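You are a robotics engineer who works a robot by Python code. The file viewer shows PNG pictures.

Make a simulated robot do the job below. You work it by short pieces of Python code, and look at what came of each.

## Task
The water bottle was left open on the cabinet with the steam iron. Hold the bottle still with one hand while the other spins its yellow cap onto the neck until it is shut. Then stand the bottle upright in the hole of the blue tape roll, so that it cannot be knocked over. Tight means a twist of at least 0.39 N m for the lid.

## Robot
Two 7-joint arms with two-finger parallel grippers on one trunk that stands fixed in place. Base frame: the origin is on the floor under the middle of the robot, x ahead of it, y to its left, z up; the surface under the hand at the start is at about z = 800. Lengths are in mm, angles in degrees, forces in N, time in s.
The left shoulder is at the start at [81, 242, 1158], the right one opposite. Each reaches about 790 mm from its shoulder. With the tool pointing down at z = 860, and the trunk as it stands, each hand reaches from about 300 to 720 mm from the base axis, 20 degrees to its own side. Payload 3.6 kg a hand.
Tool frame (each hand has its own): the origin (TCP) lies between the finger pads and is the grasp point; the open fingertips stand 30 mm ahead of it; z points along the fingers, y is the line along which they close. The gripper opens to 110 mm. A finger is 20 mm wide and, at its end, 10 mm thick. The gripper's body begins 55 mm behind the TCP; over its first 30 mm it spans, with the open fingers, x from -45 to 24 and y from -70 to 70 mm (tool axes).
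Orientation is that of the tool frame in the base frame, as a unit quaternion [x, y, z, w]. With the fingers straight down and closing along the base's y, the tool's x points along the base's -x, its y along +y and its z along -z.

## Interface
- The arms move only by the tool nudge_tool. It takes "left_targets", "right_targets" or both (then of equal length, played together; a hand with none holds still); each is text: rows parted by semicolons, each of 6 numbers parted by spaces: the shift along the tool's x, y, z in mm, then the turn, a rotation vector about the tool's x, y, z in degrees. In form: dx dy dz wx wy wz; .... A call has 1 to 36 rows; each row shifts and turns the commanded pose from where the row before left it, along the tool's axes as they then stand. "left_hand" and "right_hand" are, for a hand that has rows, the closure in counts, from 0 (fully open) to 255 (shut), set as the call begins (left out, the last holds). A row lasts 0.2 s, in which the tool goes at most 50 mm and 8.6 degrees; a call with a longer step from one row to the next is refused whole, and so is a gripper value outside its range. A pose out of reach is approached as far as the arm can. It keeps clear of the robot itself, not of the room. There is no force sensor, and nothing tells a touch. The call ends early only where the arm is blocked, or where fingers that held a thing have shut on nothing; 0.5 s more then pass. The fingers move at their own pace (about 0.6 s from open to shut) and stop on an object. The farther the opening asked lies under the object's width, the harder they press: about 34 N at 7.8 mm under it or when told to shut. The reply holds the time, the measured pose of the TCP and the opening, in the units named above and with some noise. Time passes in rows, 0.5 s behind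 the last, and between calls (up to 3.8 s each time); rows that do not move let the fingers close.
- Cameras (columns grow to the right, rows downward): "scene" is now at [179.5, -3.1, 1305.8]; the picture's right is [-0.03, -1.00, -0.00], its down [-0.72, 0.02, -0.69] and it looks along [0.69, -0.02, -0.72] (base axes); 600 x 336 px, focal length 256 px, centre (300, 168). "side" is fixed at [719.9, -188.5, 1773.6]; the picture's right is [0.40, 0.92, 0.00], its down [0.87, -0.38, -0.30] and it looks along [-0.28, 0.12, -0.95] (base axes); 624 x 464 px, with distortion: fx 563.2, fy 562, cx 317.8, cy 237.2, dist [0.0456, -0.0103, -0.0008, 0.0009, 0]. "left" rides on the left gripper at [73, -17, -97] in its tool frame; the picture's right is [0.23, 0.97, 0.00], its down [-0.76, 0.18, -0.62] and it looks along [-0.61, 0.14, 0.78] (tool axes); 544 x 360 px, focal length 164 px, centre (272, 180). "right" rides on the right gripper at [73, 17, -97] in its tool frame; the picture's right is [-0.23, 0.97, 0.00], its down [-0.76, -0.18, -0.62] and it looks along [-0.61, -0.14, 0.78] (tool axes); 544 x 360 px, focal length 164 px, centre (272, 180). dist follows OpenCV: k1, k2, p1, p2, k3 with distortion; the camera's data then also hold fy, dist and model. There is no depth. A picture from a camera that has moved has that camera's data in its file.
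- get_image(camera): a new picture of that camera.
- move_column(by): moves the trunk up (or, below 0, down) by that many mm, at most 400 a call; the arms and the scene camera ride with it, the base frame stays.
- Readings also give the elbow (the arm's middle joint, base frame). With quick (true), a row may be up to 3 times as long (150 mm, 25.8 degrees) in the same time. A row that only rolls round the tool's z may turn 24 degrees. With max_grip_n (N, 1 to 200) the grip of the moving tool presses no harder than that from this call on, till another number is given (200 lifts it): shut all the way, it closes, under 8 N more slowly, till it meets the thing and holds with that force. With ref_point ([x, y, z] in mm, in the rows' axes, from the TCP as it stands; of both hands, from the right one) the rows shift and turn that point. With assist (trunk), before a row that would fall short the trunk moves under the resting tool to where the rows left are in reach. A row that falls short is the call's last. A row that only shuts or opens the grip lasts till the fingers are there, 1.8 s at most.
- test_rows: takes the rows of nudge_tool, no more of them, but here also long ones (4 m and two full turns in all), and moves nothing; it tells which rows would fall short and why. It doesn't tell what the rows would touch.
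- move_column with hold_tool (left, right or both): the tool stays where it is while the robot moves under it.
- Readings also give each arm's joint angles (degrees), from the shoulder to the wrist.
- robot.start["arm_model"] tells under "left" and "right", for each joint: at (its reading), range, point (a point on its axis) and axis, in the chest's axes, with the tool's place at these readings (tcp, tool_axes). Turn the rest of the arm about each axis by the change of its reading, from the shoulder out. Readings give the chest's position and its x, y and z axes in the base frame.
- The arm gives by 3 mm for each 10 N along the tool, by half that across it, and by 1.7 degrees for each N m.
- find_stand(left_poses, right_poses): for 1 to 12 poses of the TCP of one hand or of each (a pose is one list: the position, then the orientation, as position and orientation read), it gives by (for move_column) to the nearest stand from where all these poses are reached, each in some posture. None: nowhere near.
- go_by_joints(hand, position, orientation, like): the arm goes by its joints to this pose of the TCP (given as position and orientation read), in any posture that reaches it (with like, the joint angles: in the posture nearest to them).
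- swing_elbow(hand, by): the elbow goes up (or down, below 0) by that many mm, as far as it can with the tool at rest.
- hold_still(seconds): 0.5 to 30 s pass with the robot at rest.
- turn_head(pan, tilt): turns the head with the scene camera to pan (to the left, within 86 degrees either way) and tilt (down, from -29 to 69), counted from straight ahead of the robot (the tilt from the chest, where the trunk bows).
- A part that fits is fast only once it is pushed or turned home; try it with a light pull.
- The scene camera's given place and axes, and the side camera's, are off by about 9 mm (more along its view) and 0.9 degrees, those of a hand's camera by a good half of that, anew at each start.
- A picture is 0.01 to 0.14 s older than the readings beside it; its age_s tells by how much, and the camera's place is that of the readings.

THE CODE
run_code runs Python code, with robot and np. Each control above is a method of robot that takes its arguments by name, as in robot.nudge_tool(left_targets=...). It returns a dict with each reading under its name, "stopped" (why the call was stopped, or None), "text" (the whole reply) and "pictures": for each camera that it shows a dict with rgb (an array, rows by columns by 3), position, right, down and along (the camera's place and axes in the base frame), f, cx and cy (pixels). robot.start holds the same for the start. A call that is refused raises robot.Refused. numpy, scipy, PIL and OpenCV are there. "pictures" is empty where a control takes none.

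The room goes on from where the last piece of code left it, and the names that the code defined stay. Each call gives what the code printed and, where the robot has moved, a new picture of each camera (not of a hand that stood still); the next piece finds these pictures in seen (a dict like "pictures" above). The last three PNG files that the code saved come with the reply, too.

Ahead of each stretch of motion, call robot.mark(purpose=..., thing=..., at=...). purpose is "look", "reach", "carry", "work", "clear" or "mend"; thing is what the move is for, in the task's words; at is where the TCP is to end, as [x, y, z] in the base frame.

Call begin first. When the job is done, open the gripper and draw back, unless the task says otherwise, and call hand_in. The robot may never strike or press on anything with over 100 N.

Request:
begin()

```text
The code runs in /workdir/runs/start0.
t: 0.0
left_position: [403.3, 79.8, 1225.2]
left_orientation: [0.001, 1.0, 0.0, 0.0]
left_opening: 110.1
left_joint angles: [141.5, 24.4, -93.9, 96.6, -92.9, 122.4, -148.3]
left_elbow: [305.3, 344.7, 1352.7]
right_position: [427.4, -343.2, 1165.4]
right_orientation: [0.0, 1.0, -0.001, 0.0]
right_opening: 110.0
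right_joint angles: [145.6, 63.0, -110.1, 105.3, 163.9, -132.9, 91.0]
right_elbow: [205.0, -507.4, 1270.4]
trunk travel left (down, up): [-274.0, 489.0]
chest position: [62.4, -0.3, 1161.4]
chest axes: [[0.9851, 0.0, -0.1721], [0.0, 1.0, 0.0001], [0.1721, -0.0001, 0.9851]]
head pan, tilt: [-1.9, 46.2]
at 0 s; pictures: scene, right, left, side
```

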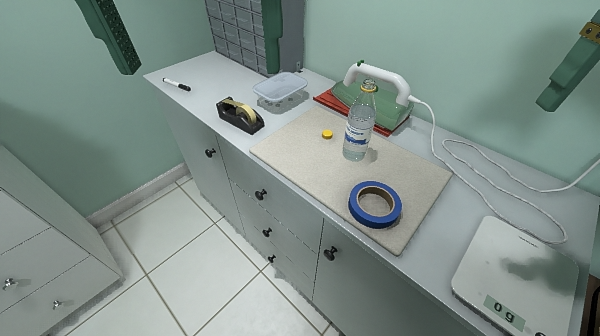

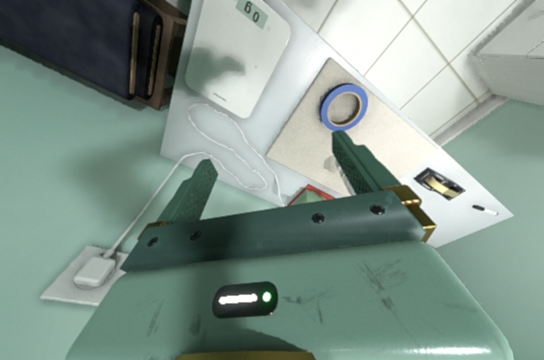

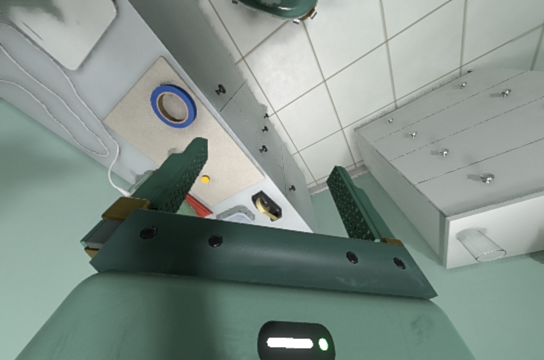

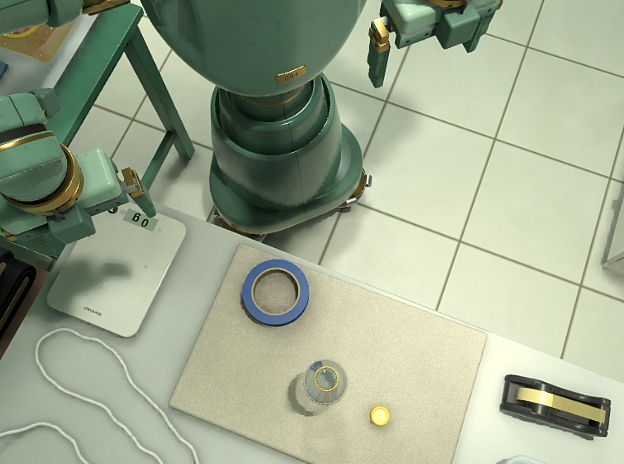

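```python
import numpy as np, cv2, json
from PIL import Image
s=robot.start
for k,v in s.items():
    if k not in('pictures',): print(k, v)
for c,p in s['pictures'].items():
    print(c,{k:(v if k!='rgb' else v.shape) for k,v in p.items()})
def crop(p,box,sc,name):
    im=Image.fromarray(np.asarray(p['rgb']).astype(np.uint8)).crop(box)
    im=im.resize((im.width*sc,im.height*sc),Image.BICUBIC); im.save(name)
crop(s['pictures']['scene'],(290,50,440,250),6,'a.png')
crop(s['pictures']['side'],(220,240,420,450),5,'b.png')
```

```text
stopped None
text t: 0.0
left_position: [403.3, 79.8, 1225.2]
left_orientation: [0.001, 1.0, 0.0, 0.0]
left_opening: 110.1
left_joint angles: [141.5, 24.4, -93.9, 96.6, -92.9, 122.4, -148.3]
left_elbow: [305.3, 344.7, 1352.7]
right_position: [427.4, -343.2, 1165.4]
right_orientation: [0.0, 1.0, -0.001, 0.0]
right_opening: 110.0
right_joint angles: [145.6, 63.0, -110.1, 105.3, 163.9, -132.9, 91.0]
right_elbow: [205.0, -507.4, 1270.4]
trunk travel left (down, up): [-274.0, 489.0]
chest position: [62.4, -0.3, 1161.4]
chest axes: [[0.9851, 0.0, -0.1721], [0.0, 1.0, 0.0001], [0.1721, -0.0001, 0.9851]]
head pan, tilt: [-1.9, 46.2]
t 0.0
left_position [403.3, 79.8, 1225.2]
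left_orientation [0.001, 1.0, 0.0, 0.0]
left_opening 110.1
left_joint angles [141.5, 24.4, -93.9, 96.6, -92.9, 122.4, -148.3]
left_elbow [305.3, 344.7, 1352.7]
right_position [427.4, -343.2, 1165.4]
right_orientation [0.0, 1.0, -0.001, 0.0]
right_opening 110.0
right_joint angles [145.6, 63.0, -110.1, 105.3, 163.9, -132.9, 91.0]
right_elbow [205.0, -507.4, 1270.4]
trunk travel left (down, up) [-274.0, 489.0]
chest position [62.4, -0.3, 1161.4]
chest axes [[0.9851, 0.0, -0.1721], [0.0, 1.0, 0.0001], [0.1721, -0.0001, 0.9851]]
head pan, tilt [-1.9, 46.2]
arm_model {'left': {'at': [141.54, 24.45, -93.94, 96.64, -92.94, 122.42, -148.35], 'range': [[-66.0, 170.0], [-23.0, 147.0], [-147.0, 147.0], [2.0, 144.0], [-164.0, 164.0], [-164.0, 164.0], [-172.0, 172.0]], 'point': [[19.4, 173.8, 0.2], [19.4, 241.9, 0.2], [72.3, 280.6, 66.9], [204.9, 344.5, 230.8], [244.8, 265.9, 270.6], [292.3, 79.9, 309.0], [301.8, 79.9, 254.9]], 'axis': [[0.0, -1.0, 0.0001], [-0.7834, 0.0001, 0.6215], [-0.5658, -0.414, -0.7131], [0.7639, 0.0624, -0.6423], [-0.2429, 0.9499, -0.1966], [0.3616, 0.7371, 0.5709], [-0.1721, 0.0001, 0.9851]], 'slides': [False, False, False, False, False, False, False], 'tcp': [325.0, 79.9, 121.9], 'tool_axes': [[-0.9851, 0.0001, -0.1721], [0.0001, 1.0, -0.0001], [0.1721, -0.0001, -0.9851]]}, 'right': {'at': [145.58, 62.95, -110.07, 105.32, 163.86, -132.93, 90.96], 'range': [[-66.0, 170.0], [-23.0, 147.0], [-147.0, 147.0], [2.0, 144.0], [-164.0, 164.0], [-164.0, 164.0], [-172.0, 172.0]], 'point': [[19.4, -173.5, 0.2], [19.4, -241.6, 0.2], [43.4, -324.9, 35.3], [121.5, -507.0, 131.8], [195.5, -469.1, 181.2], [324.9, -342.3, 255.5], [334.5, -342.4, 201.3]], 'axis': [[0.0, -1.0, 0.0001], [0.8252, -0.0001, -0.5648], [0.2568, -0.8906, 0.3754], [-0.6024, 0.1562, 0.7827], [0.661, 0.6473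, 0.3796], [0.9394, 0.0143, -0.3425], [0.1734, -0.0019, -0.9849]], 'slides': [False, False, False, False, False, False, False], 'tcp': [357.9, -342.7, 68.4], 'tool_axes': [[-0.9849, -0.0009, -0.1734], [-0.0006, 1.0, -0.0021], [0.1734, -0.0019, -0.9849]]}}
scene {'position': array([ 179.5,   -3.1, 1305.8]), 'right': array([-3.330e-02, -9.994e-01, -1.000e-04]), 'down': array([-0.7212,  0.0241, -0.6923]), 'along': array([ 0.692 , -0.023 , -0.7216]), 'f': 255.7, 'cx': 300.0, 'cy': 168.0, 'age_s': 0.052, 'rgb': (336, 600, 3)}
right {'position': array([ 353.5, -325.8, 1262.6]), 'right': array([ 0.2259,  0.9742, -0.0023]), 'down': array([ 0.7621, -0.1752,  0.6233]), 'along': array([ 0.6068, -0.1426, -0.782 ]), 'f': 164.2, 'cx': 272.0, 'cy': 180.0, 'age_s': 0.045, 'rgb': (360, 544, 3)}
left {'position': array([ 331.3,   63.3, 1322. ]), 'right': array([-2.264e-01,  9.741e-01,  5.000e-04]), 'down': array([0.7614, 0.1767, 0.6237]), 'along': array([ 0.6073,  0.1416, -0.7817]), 'f': 164.2, 'cx': 272.0, 'cy': 180.0, 'age_s': 0.029, 'rgb': (360, 544, 3)}
side {'position': array([ 719.9, -188.5, 1773.6]), 'right': array([0.4003, 0.9164, 0.    ]), 'down': array([ 0.8735, -0.3815, -0.3025]), 'along': array([-0.2772,  0.1211, -0.9531]), 'f': 563.2, 'cx': 317.8, 'cy': 237.2, 'fy': 562.0, 'dist': array([ 0.0456, -0.0103, -0.0008,  0.0009,  0.    ]), 'model': 'radial', 'age_s': 0.045, 'rgb': (464, 624, 3)}
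at 0 s; pictures: a.png, b.png
```

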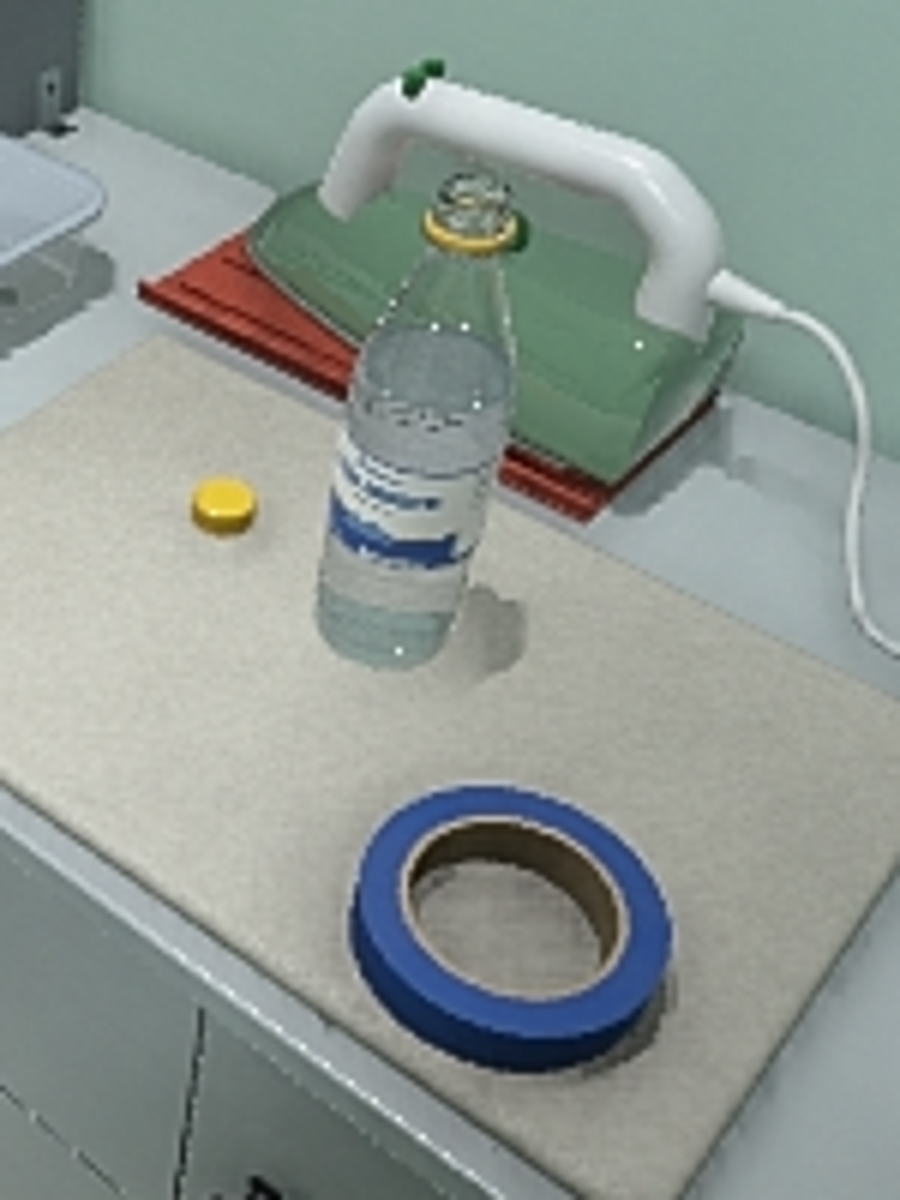

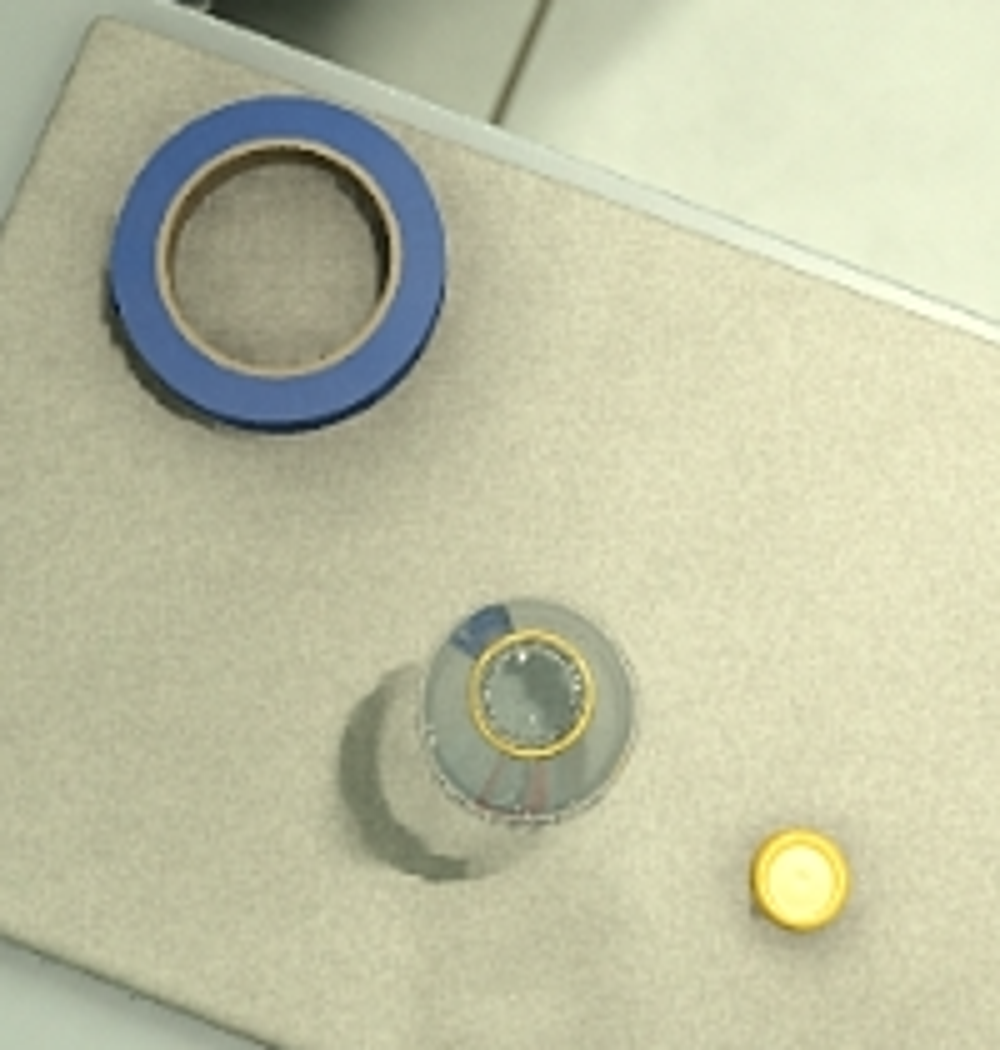

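```python
from scipy.spatial.transform import Rotation as Rot
def grab(cam,n=6):
    ims=[]
    for i in range(n):
        r=robot.get_image(camera=cam); p=r['pictures'][cam]; ims.append(np.asarray(p['rgb']).astype(float))
    q=dict(p); q['rgb']=np.mean(ims,0); return q
def ray(p,u,v):
    fx=p['f']; fy=p.get('fy',fx)
    if 'dist' in p:
        K=np.array([[fx,0,p['cx']],[0,fy,p['cy']],[0,0,1.]])
        x,y=cv2.undistortPoints(np.array([[[u,v]]],float),K,np.array(p['dist'],float))[0,0]
    else: x=(u-p['cx'])/fx; y=(v-p['cy'])/fy
    d=x*np.array(p['right'])+y*np.array(p['down'])+np.array(p['along'])
    return np.array(p['position'],float),d/np.linalg.norm(d)
def proj(p,P):
    P=np.atleast_2d(P)-np.array(p['position'])
    z=P@p['along']; x=P@p['right']/z; y=P@p['down']/z
    fx=p['f']; fy=p.get('fy',fx)
    if 'dist' in p:
        k1,k2,p1,p2,k3=p['dist']; r2=x*x+y*y; g=1+k1*r2+k2*r2*r2+k3*r2**3
        x,y=x*g+2*p1*x*y+p2*(r2+2*x*x), y*g+p1*(r2+2*y*y)+2*p2*x*y
    return np.stack([fx*x+p['cx'],fy*y+p['cy']],-1)
def atz(p,u,v,z):
    o,d=ray(p,u,v); return o+d*(z-o[2])/d[2]
def tri(obs):
    A=np.zeros((3,3));b=np.zeros(3);R=[ray(*o) for o in obs]
    for o,d in R:
        M=np.eye(3)-np.outer(d,d);A+=M;b+=M@o
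    X=np.linalg.solve(A,b)
    return X,[round(float(np.linalg.norm(np.cross(X-o,d))),1) for o,d in R]
P0={c:grab(c) for c in('scene','side','left','right')}
print(robot.get_image(camera='side')['text'])
crop(P0['scene'],(310,65,400,175),10,'a.png')
crop(P0['left'],(90,45,290,235),5,'b.png')
crop(P0['right'],(255,45,475,235),5,'c.png')
```

```text
taken
at 0 s; pictures: a.png, b.png, c.png
```

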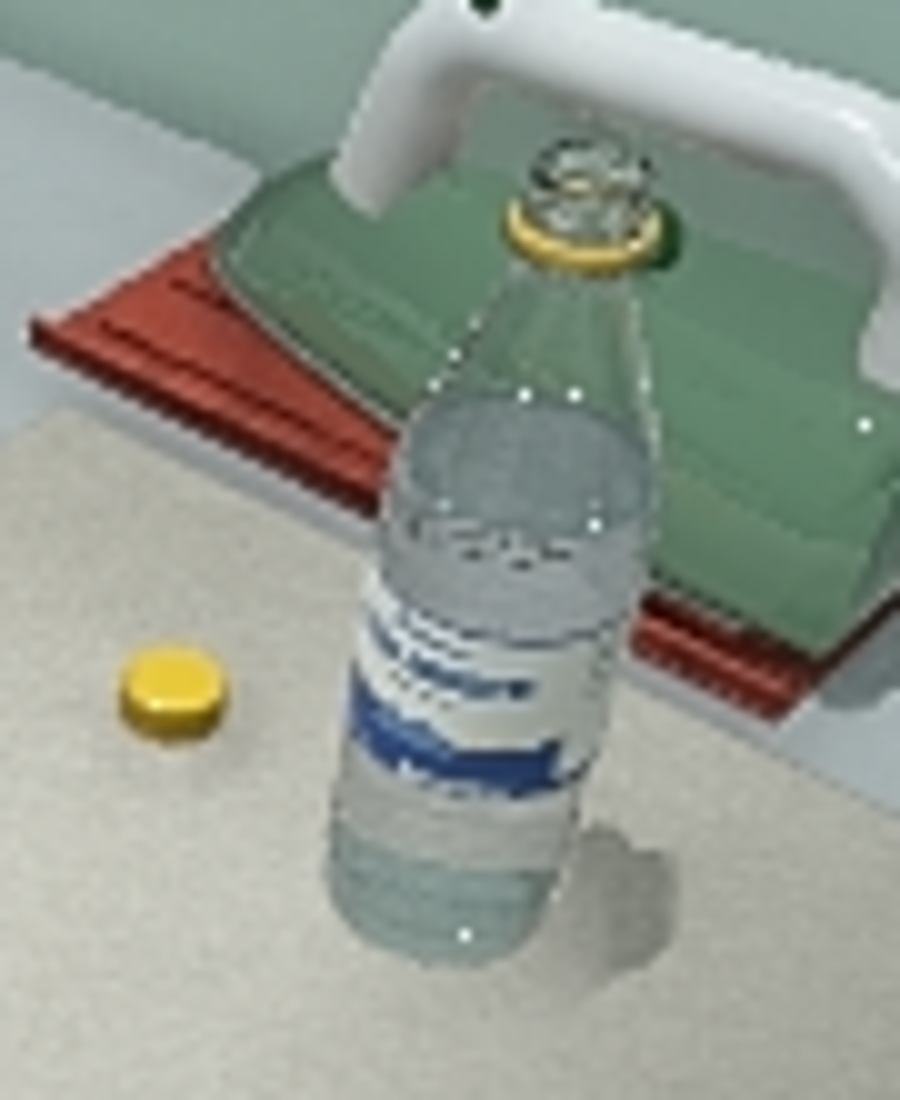

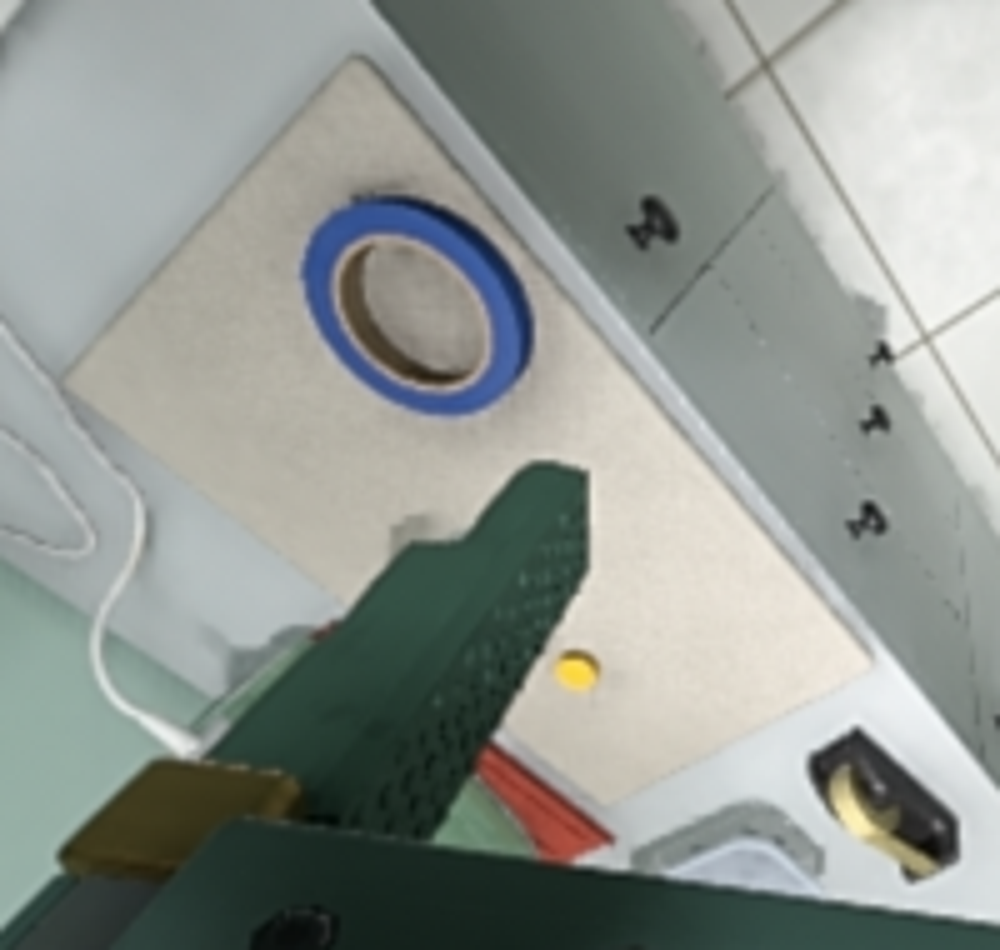

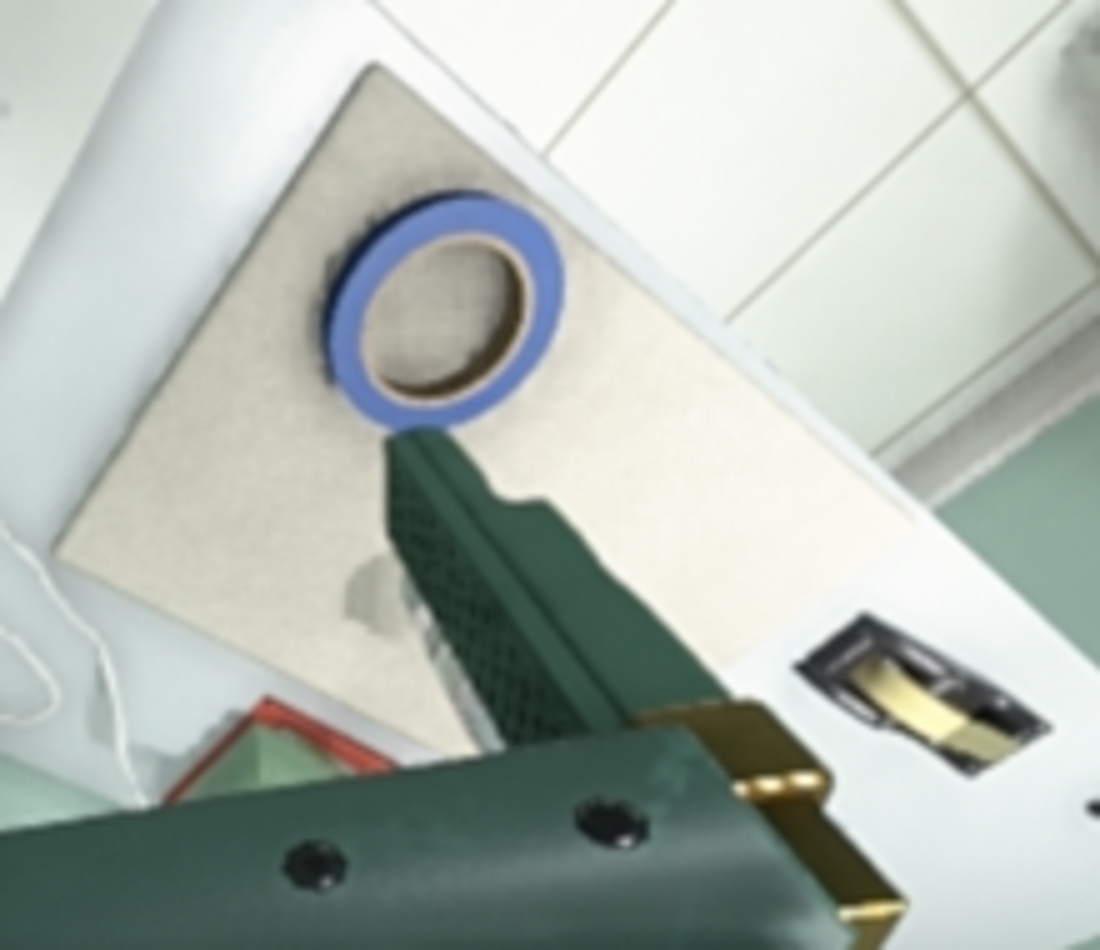

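```python
crop(P0['scene'],(235,95,465,265),5,'a.png')
crop(P0['side'],(155,230,505,464),4,'b.png')
sc,sd,lf,rt=[P0[c] for c in('scene','side','left','right')]
print('cap',tri([(sc,327.4,133.2),(sd,380.2,415.8),(lf,205.2,179.6)]))
print('tape',tri([(sc,375.5,201.3),(sd,275.8,291.8),(lf,172.4,107.8),(rt,344.4,108.8)]))
print('ring',tri([(sc,368.5,87.8),(sd,326.4,378.8)]))
```

```text
cap (array([759.07422348, -97.73370395, 842.13109177]), [3.9, 1.0, 4.6])
tape (array([ 510.48073107, -177.45309398,  844.59326781]), [4.6, 3.9, 6.5, 8.0])
ring (array([ 681.3537911 , -163.75598091, 1028.11127105]), [3.8, 3.8])
at 0 s; pictures: a.png, b.png
```

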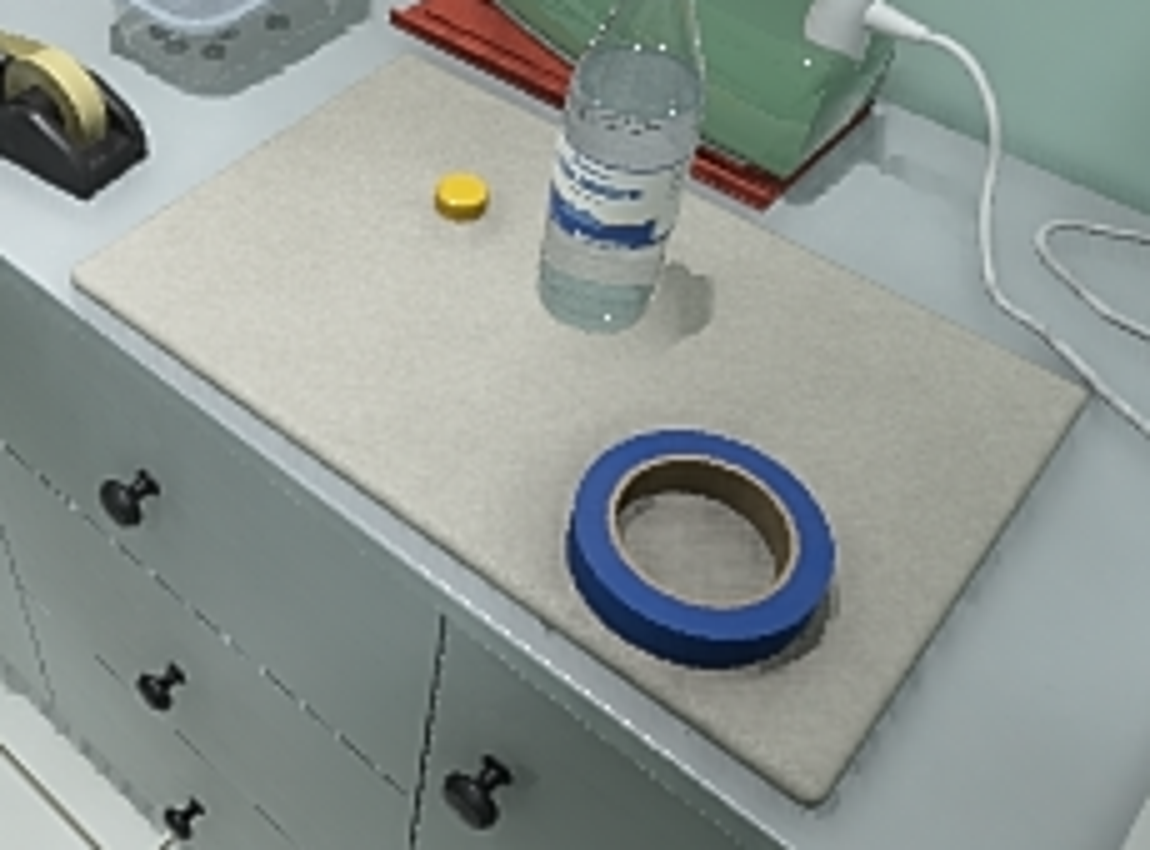

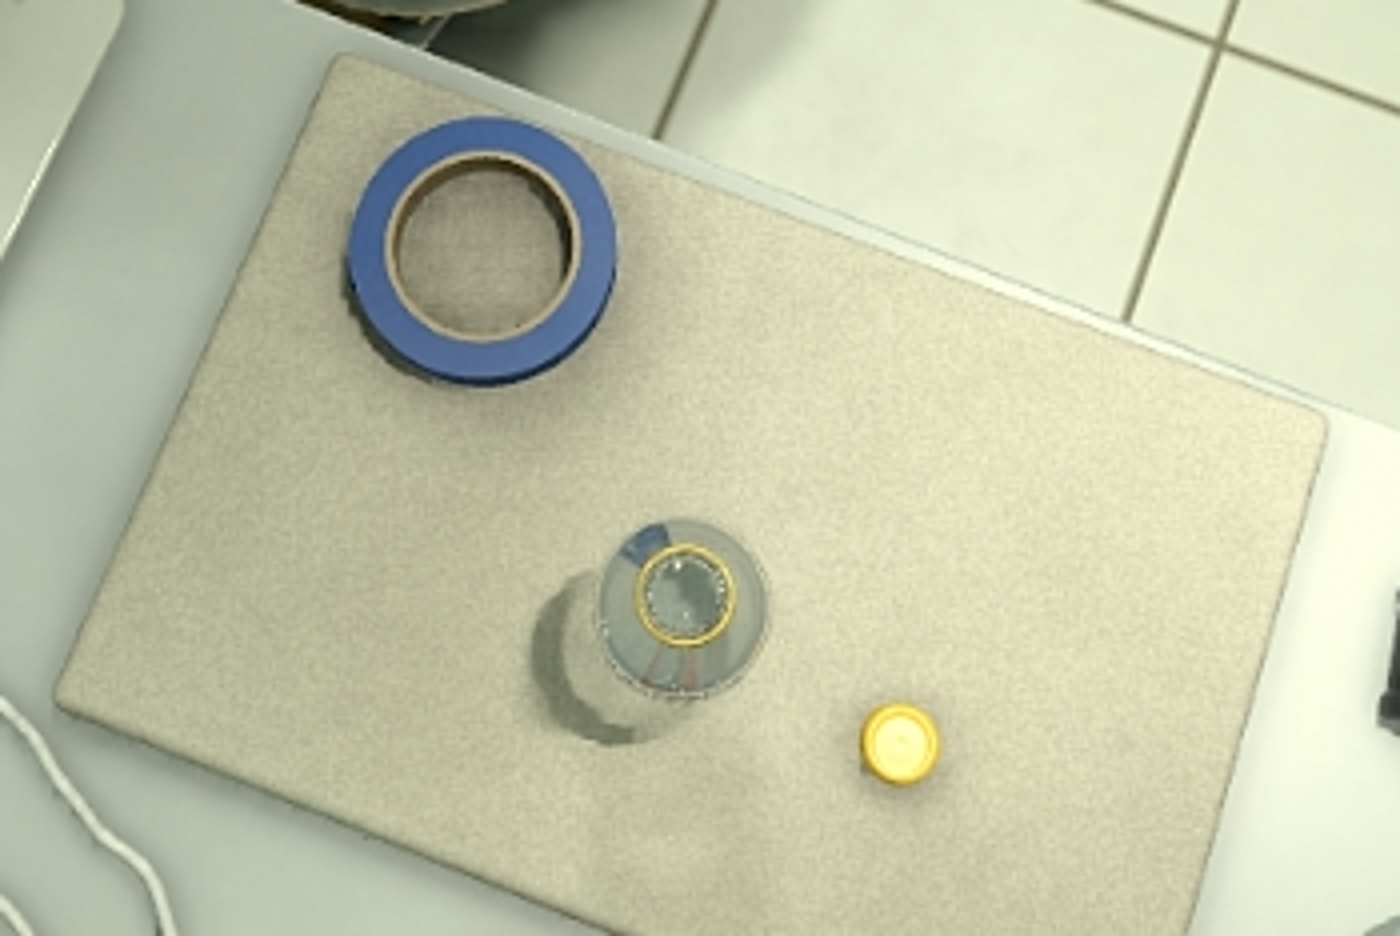

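```python
crop(P0['scene'],(0,0,600,336),3,'a.png')
crop(P0['side'],(0,0,624,464),3,'b.png')
crop(P0['left'],(0,0,544,360),3,'c.png')
```

```text
at 0 s; pictures: a.png, b.png, c.png
```

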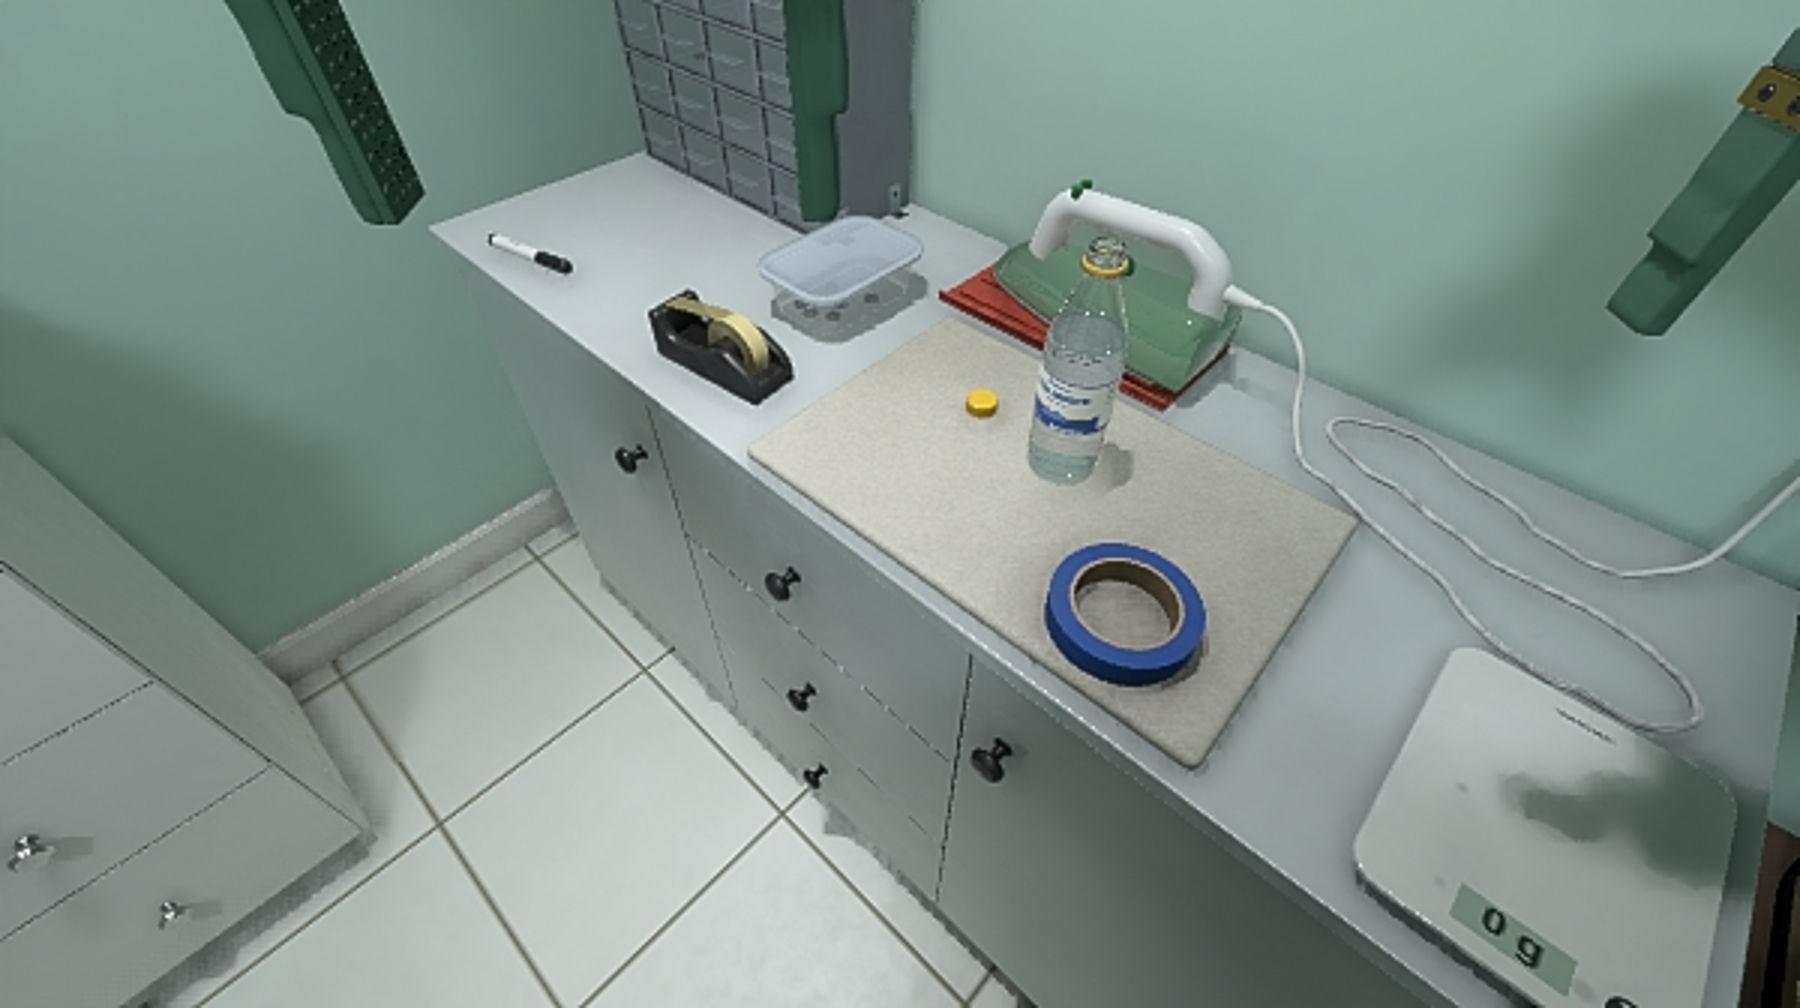

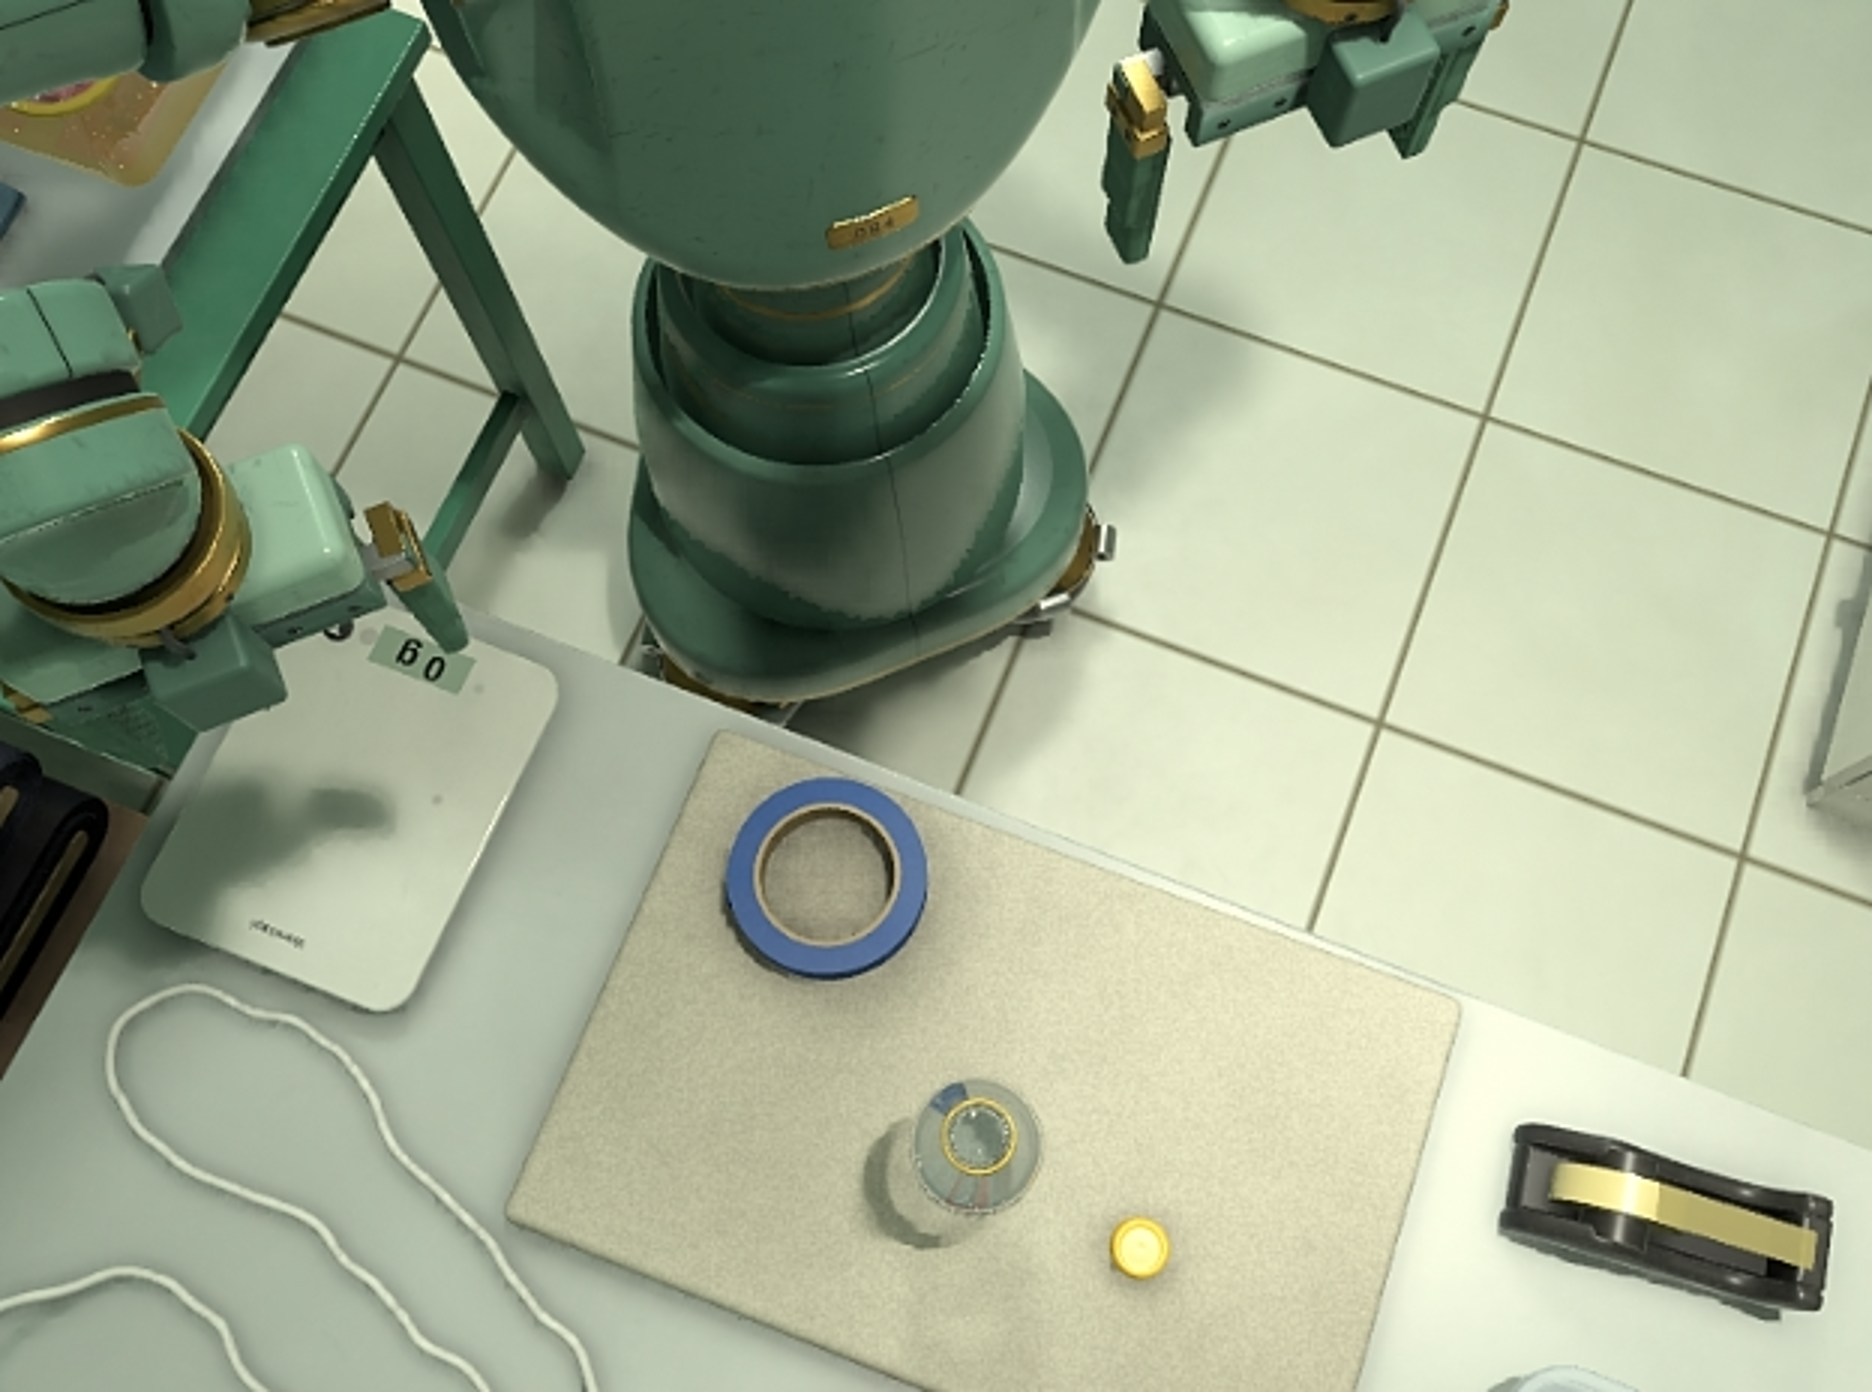

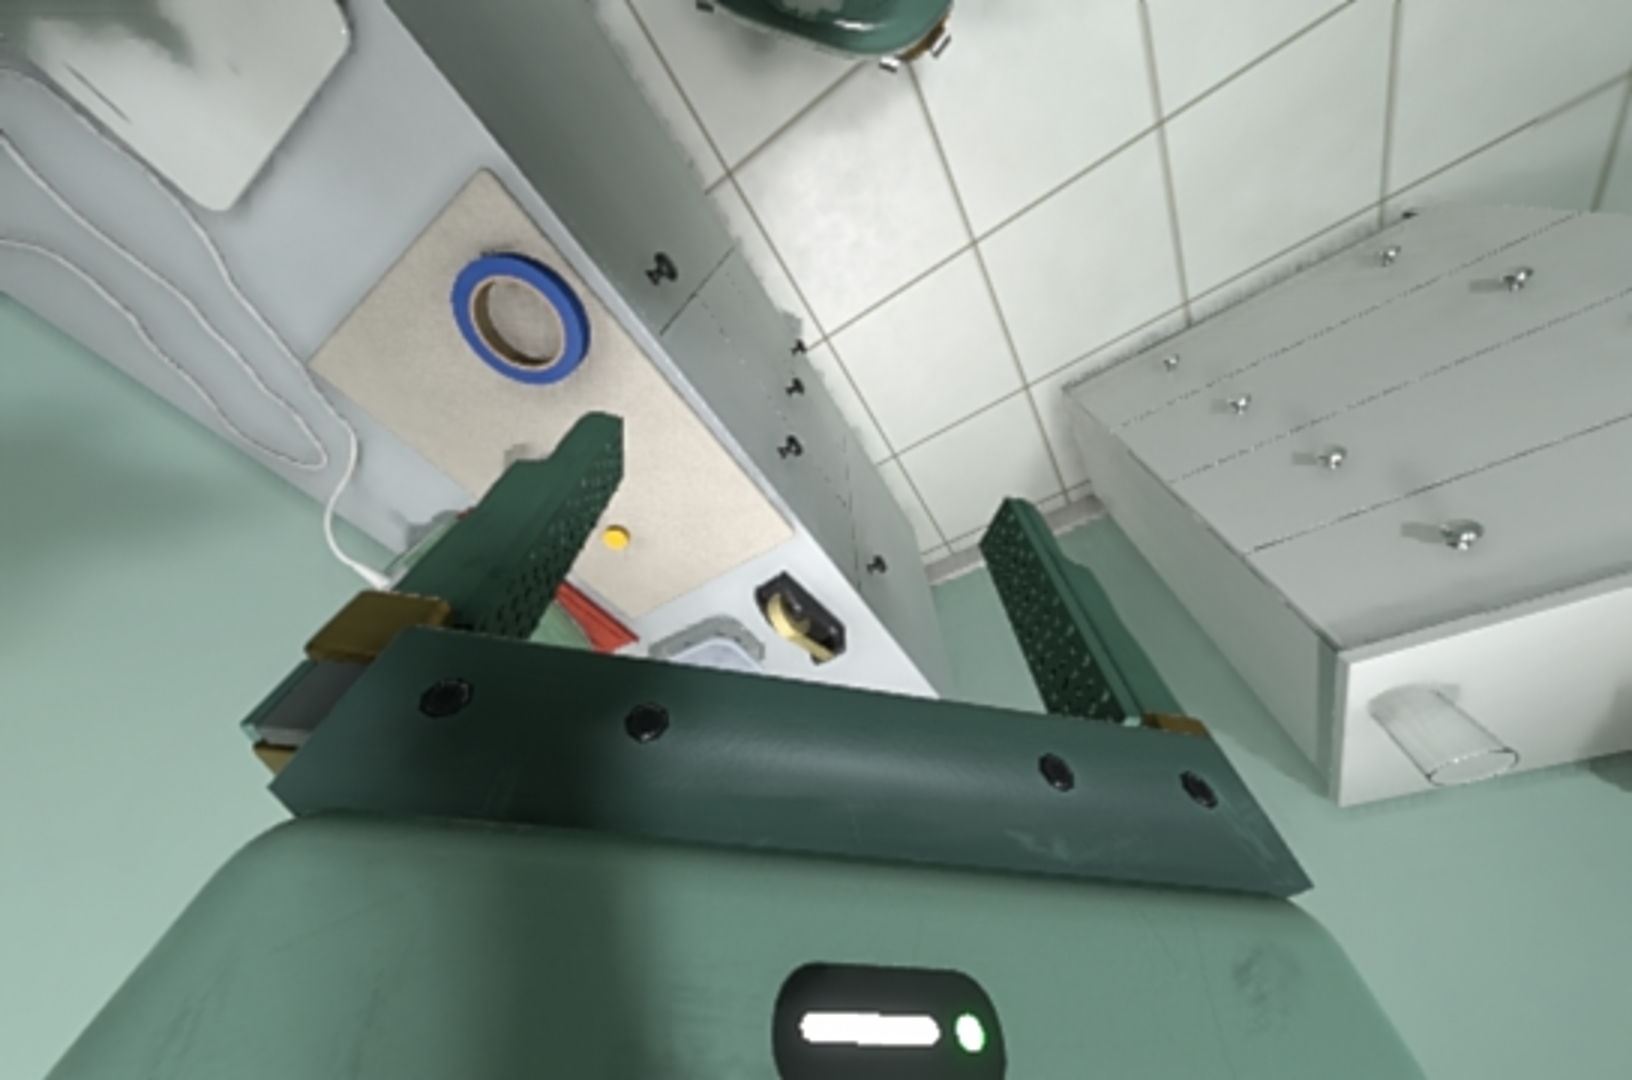

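```python
crop(P0['right'],(0,0,544,360),3,'d.png')
```

```text
at 0 s; pictures: d.png
```

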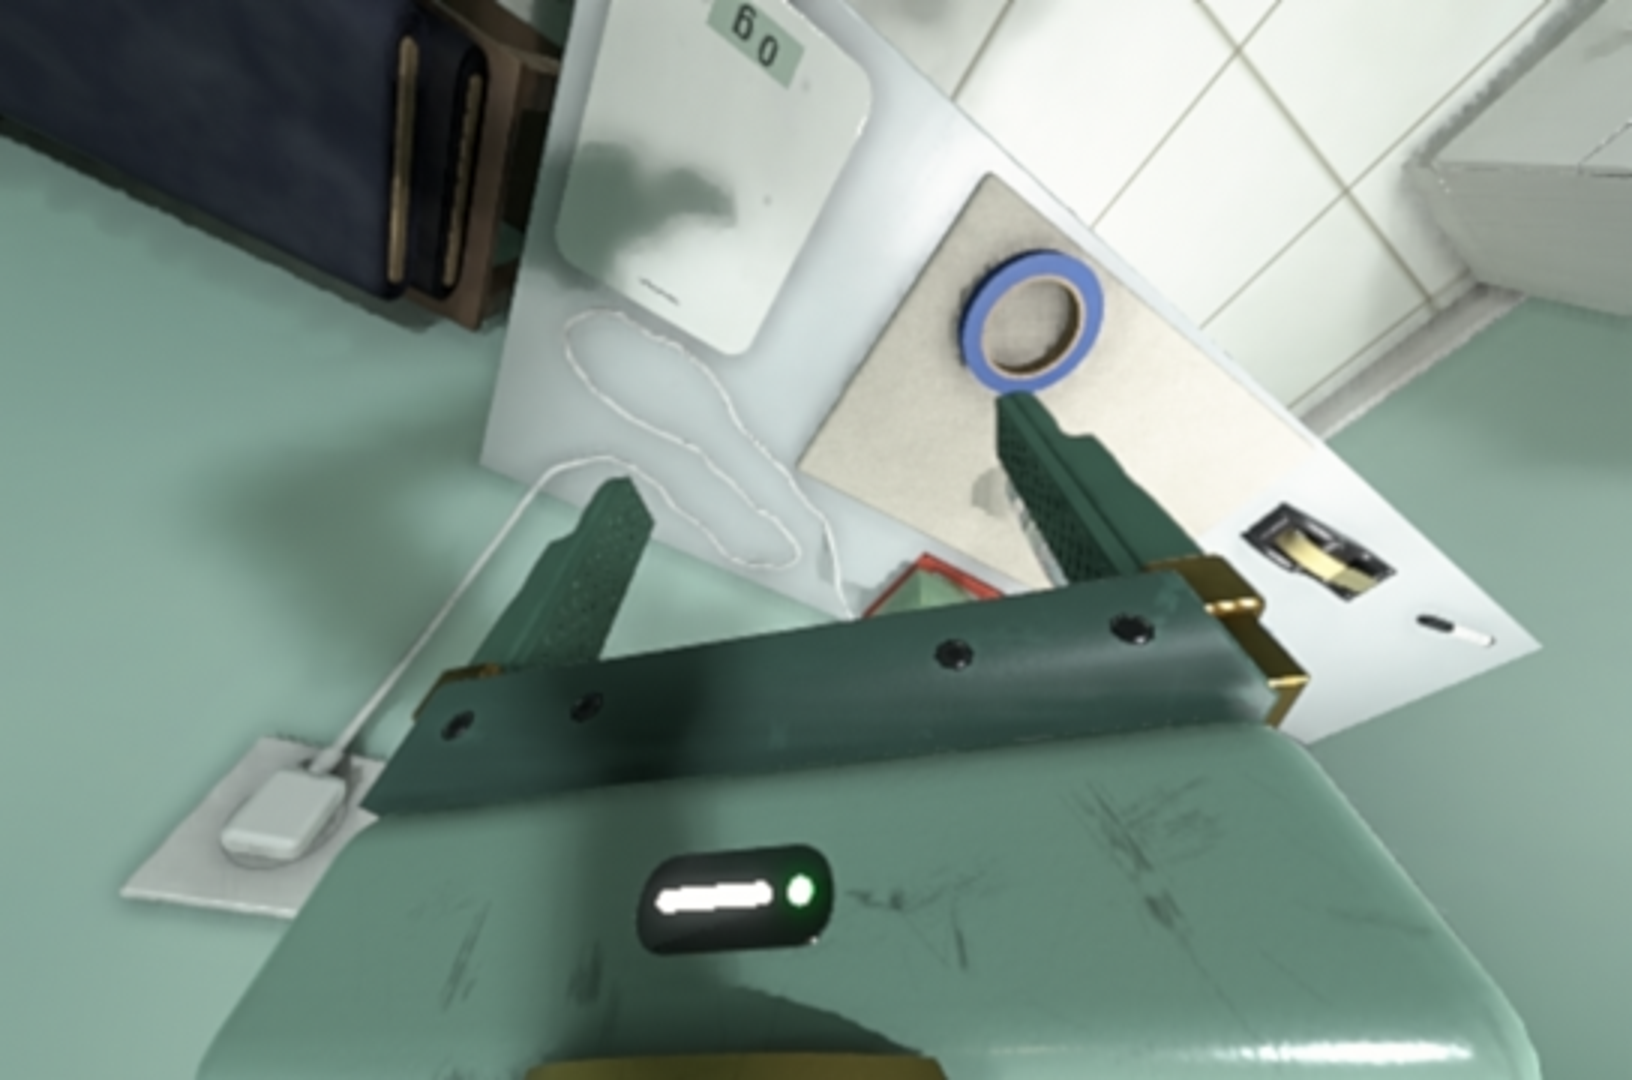

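```python
fl={'scene':[(441,823),(645,670),(783,814),(538,559),(341,677),(966,1003)],
'side':[(1381,724),(1487,416),(1161,306),(1583,142),(1742,857),(1832,536),(399,358)],
'left':[(731,173),(975,241),(1161,123),(826,339),(1026,387),(891,459),(1384,201),(949,546),(1066,491)],
'right':[(1239,50),(1346,189),(1430,300)]}
for c in fl:
    for u,v in fl[c]: print(c,(u,v),atz(P0[c],u/3,v/3,0).round(0))
def pose(r,h): return np.array(r[h+'_position'],float),Rot.from_quat(r[h+'_orientation'])
for h in('left','right'):
    p,R=pose(s,h)
    for sy in(-1,1):
        pts=np.array([[10,55*sy,30],[-10,55*sy,30],[10,65*sy,30],[-10,65*sy,30]])
        for c in ('scene','side',h):
            print(h,sy,c,(proj(P0[c],R.apply(pts)+p)*3).round(0).tolist())
```

```text
scene (441, 823) [712. 754.   0.]
scene (645, 670) [999. 468.   0.]
scene (783, 814) [708. 178.   0.]
scene (538, 559) [1290.  759.    0.]
scene (341, 677) [1003. 1054.    0.]
scene (966, 1003) [ 425. -107.    0.]
side (1381, 724) [405. 460.   0.]
side (1487, 416) [122. 747.   0.]
side (1161, 306) [-161.  465.    0.]
side (1583, 142) [-157. 1031.    0.]
side (1742, 857) [688. 738.   0.]
side (1832, 536) [ 409. 1024.    0.]
side (399, 358) [-455. -384.    0.]
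left (731, 173) [ 415. -104.    0.]
left (975, 241) [413. 461.   0.]
left (1161, 123) [134. 744.   0.]
left (826, 339) [704. 177.  -0.]
left (1026, 387) [703. 744.   0.]
left (891, 459) [1001.  453.    0.]
left (1384, 201) [ 137. 1312.    0.]
left (949, 546) [1280.  758.    0.]
left (1066, 491) [ 984. 1033.    0.]
right (1239, 50) [392. 455.   0.]
right (1346, 189) [669. 733.   0.]
right (1430, 300) [ 953. 1016.    0.]
left -1 scene [[782.0, 244.0], [787.0, 213.0], [816.0, 244.0], [818.0, 213.0]]
left -1 side [[1118.0, 225.0], [1140.0, 266.0], [1095.0, 234.0], [1117.0, 275.0]]
left -1 left [[623.0, 395.0], [623.0, 459.0], [583.0, 386.0], [587.0, 452.0]]
left 1 scene [[405.0, 250.0], [432.0, 218.0], [370.0, 251.0], [399.0, 219.0]]
left 1 side [[1368.0, 128.0], [1391.0, 167.0], [1391.0, 119.0], [1414.0, 159.0]]
left 1 left [[1002.0, 476.0], [974.0, 528.0], [1033.0, 482.0], [1002.0, 533.0]]
right -1 scene [[1901.0, 341.0], [1855.0, 312.0], [1926.0, 340.0], [1879.0, 312.0]]
right -1 side [[153.0, 734.0], [167.0, 779.0], [127.0, 744.0], [141.0, 789.0]]
right -1 right [[631.0, 481.0], [659.0, 532.0], [600.0, 487.0], [630.0, 538.0]]
right 1 scene [[1622.0, 347.0], [1588.0, 318.0], [1597.0, 347.0], [1564.0, 318.0]]
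right 1 side [[424.0, 629.0], [439.0, 672.0], [447.0, 620.0], [464.0, 663.0]]
right 1 right [[1006.0, 402.0], [1005.0, 465.0], [1045.0, 394.0], [1041.0, 459.0]]
at 0 s; pictures: none, as the robot has not moved
```

```python
from PIL import ImageDraw
def tiles(items,name,half=14,sc=14,cols=4,gain=1.0):
    W=2*half*sc; rows=(len(items)+cols-1)//cols
    out=Image.new('RGB',(cols*(W+8),rows*(W+8)),'white')
    for i,(p,u,v) in enumerate(items):
        im=Image.fromarray(np.clip(255*(np.asarray(p['rgb'])/255.)**(1/gain),0,255).astype(np.uint8)).crop((u-half,v-half,u+half,v+half)).resize((W,W),Image.BICUBIC)
        out.paste(im,((i%cols)*(W+8),(i//cols)*(W+8)))
    out.save(name)
    def conv(X,Y):
        i=int(X//(W+8))+cols*int(Y//(W+8)); p,u,v=items[i]
        return (u-half+(X%(W+8))/sc, v-half+(Y%(W+8))/sc)
    return conv
cv=tiles([(sc,132,68),(sc,273,68),(sc,545,104),(sd,377,82),(sd,469,47),(sd,151,210),(lf,204,147),(lf,333,174),(rt,210,167),(rt,337,141)],'a.png',gain=1.4)
```

```text
at 0 s; pictures: a.png
```

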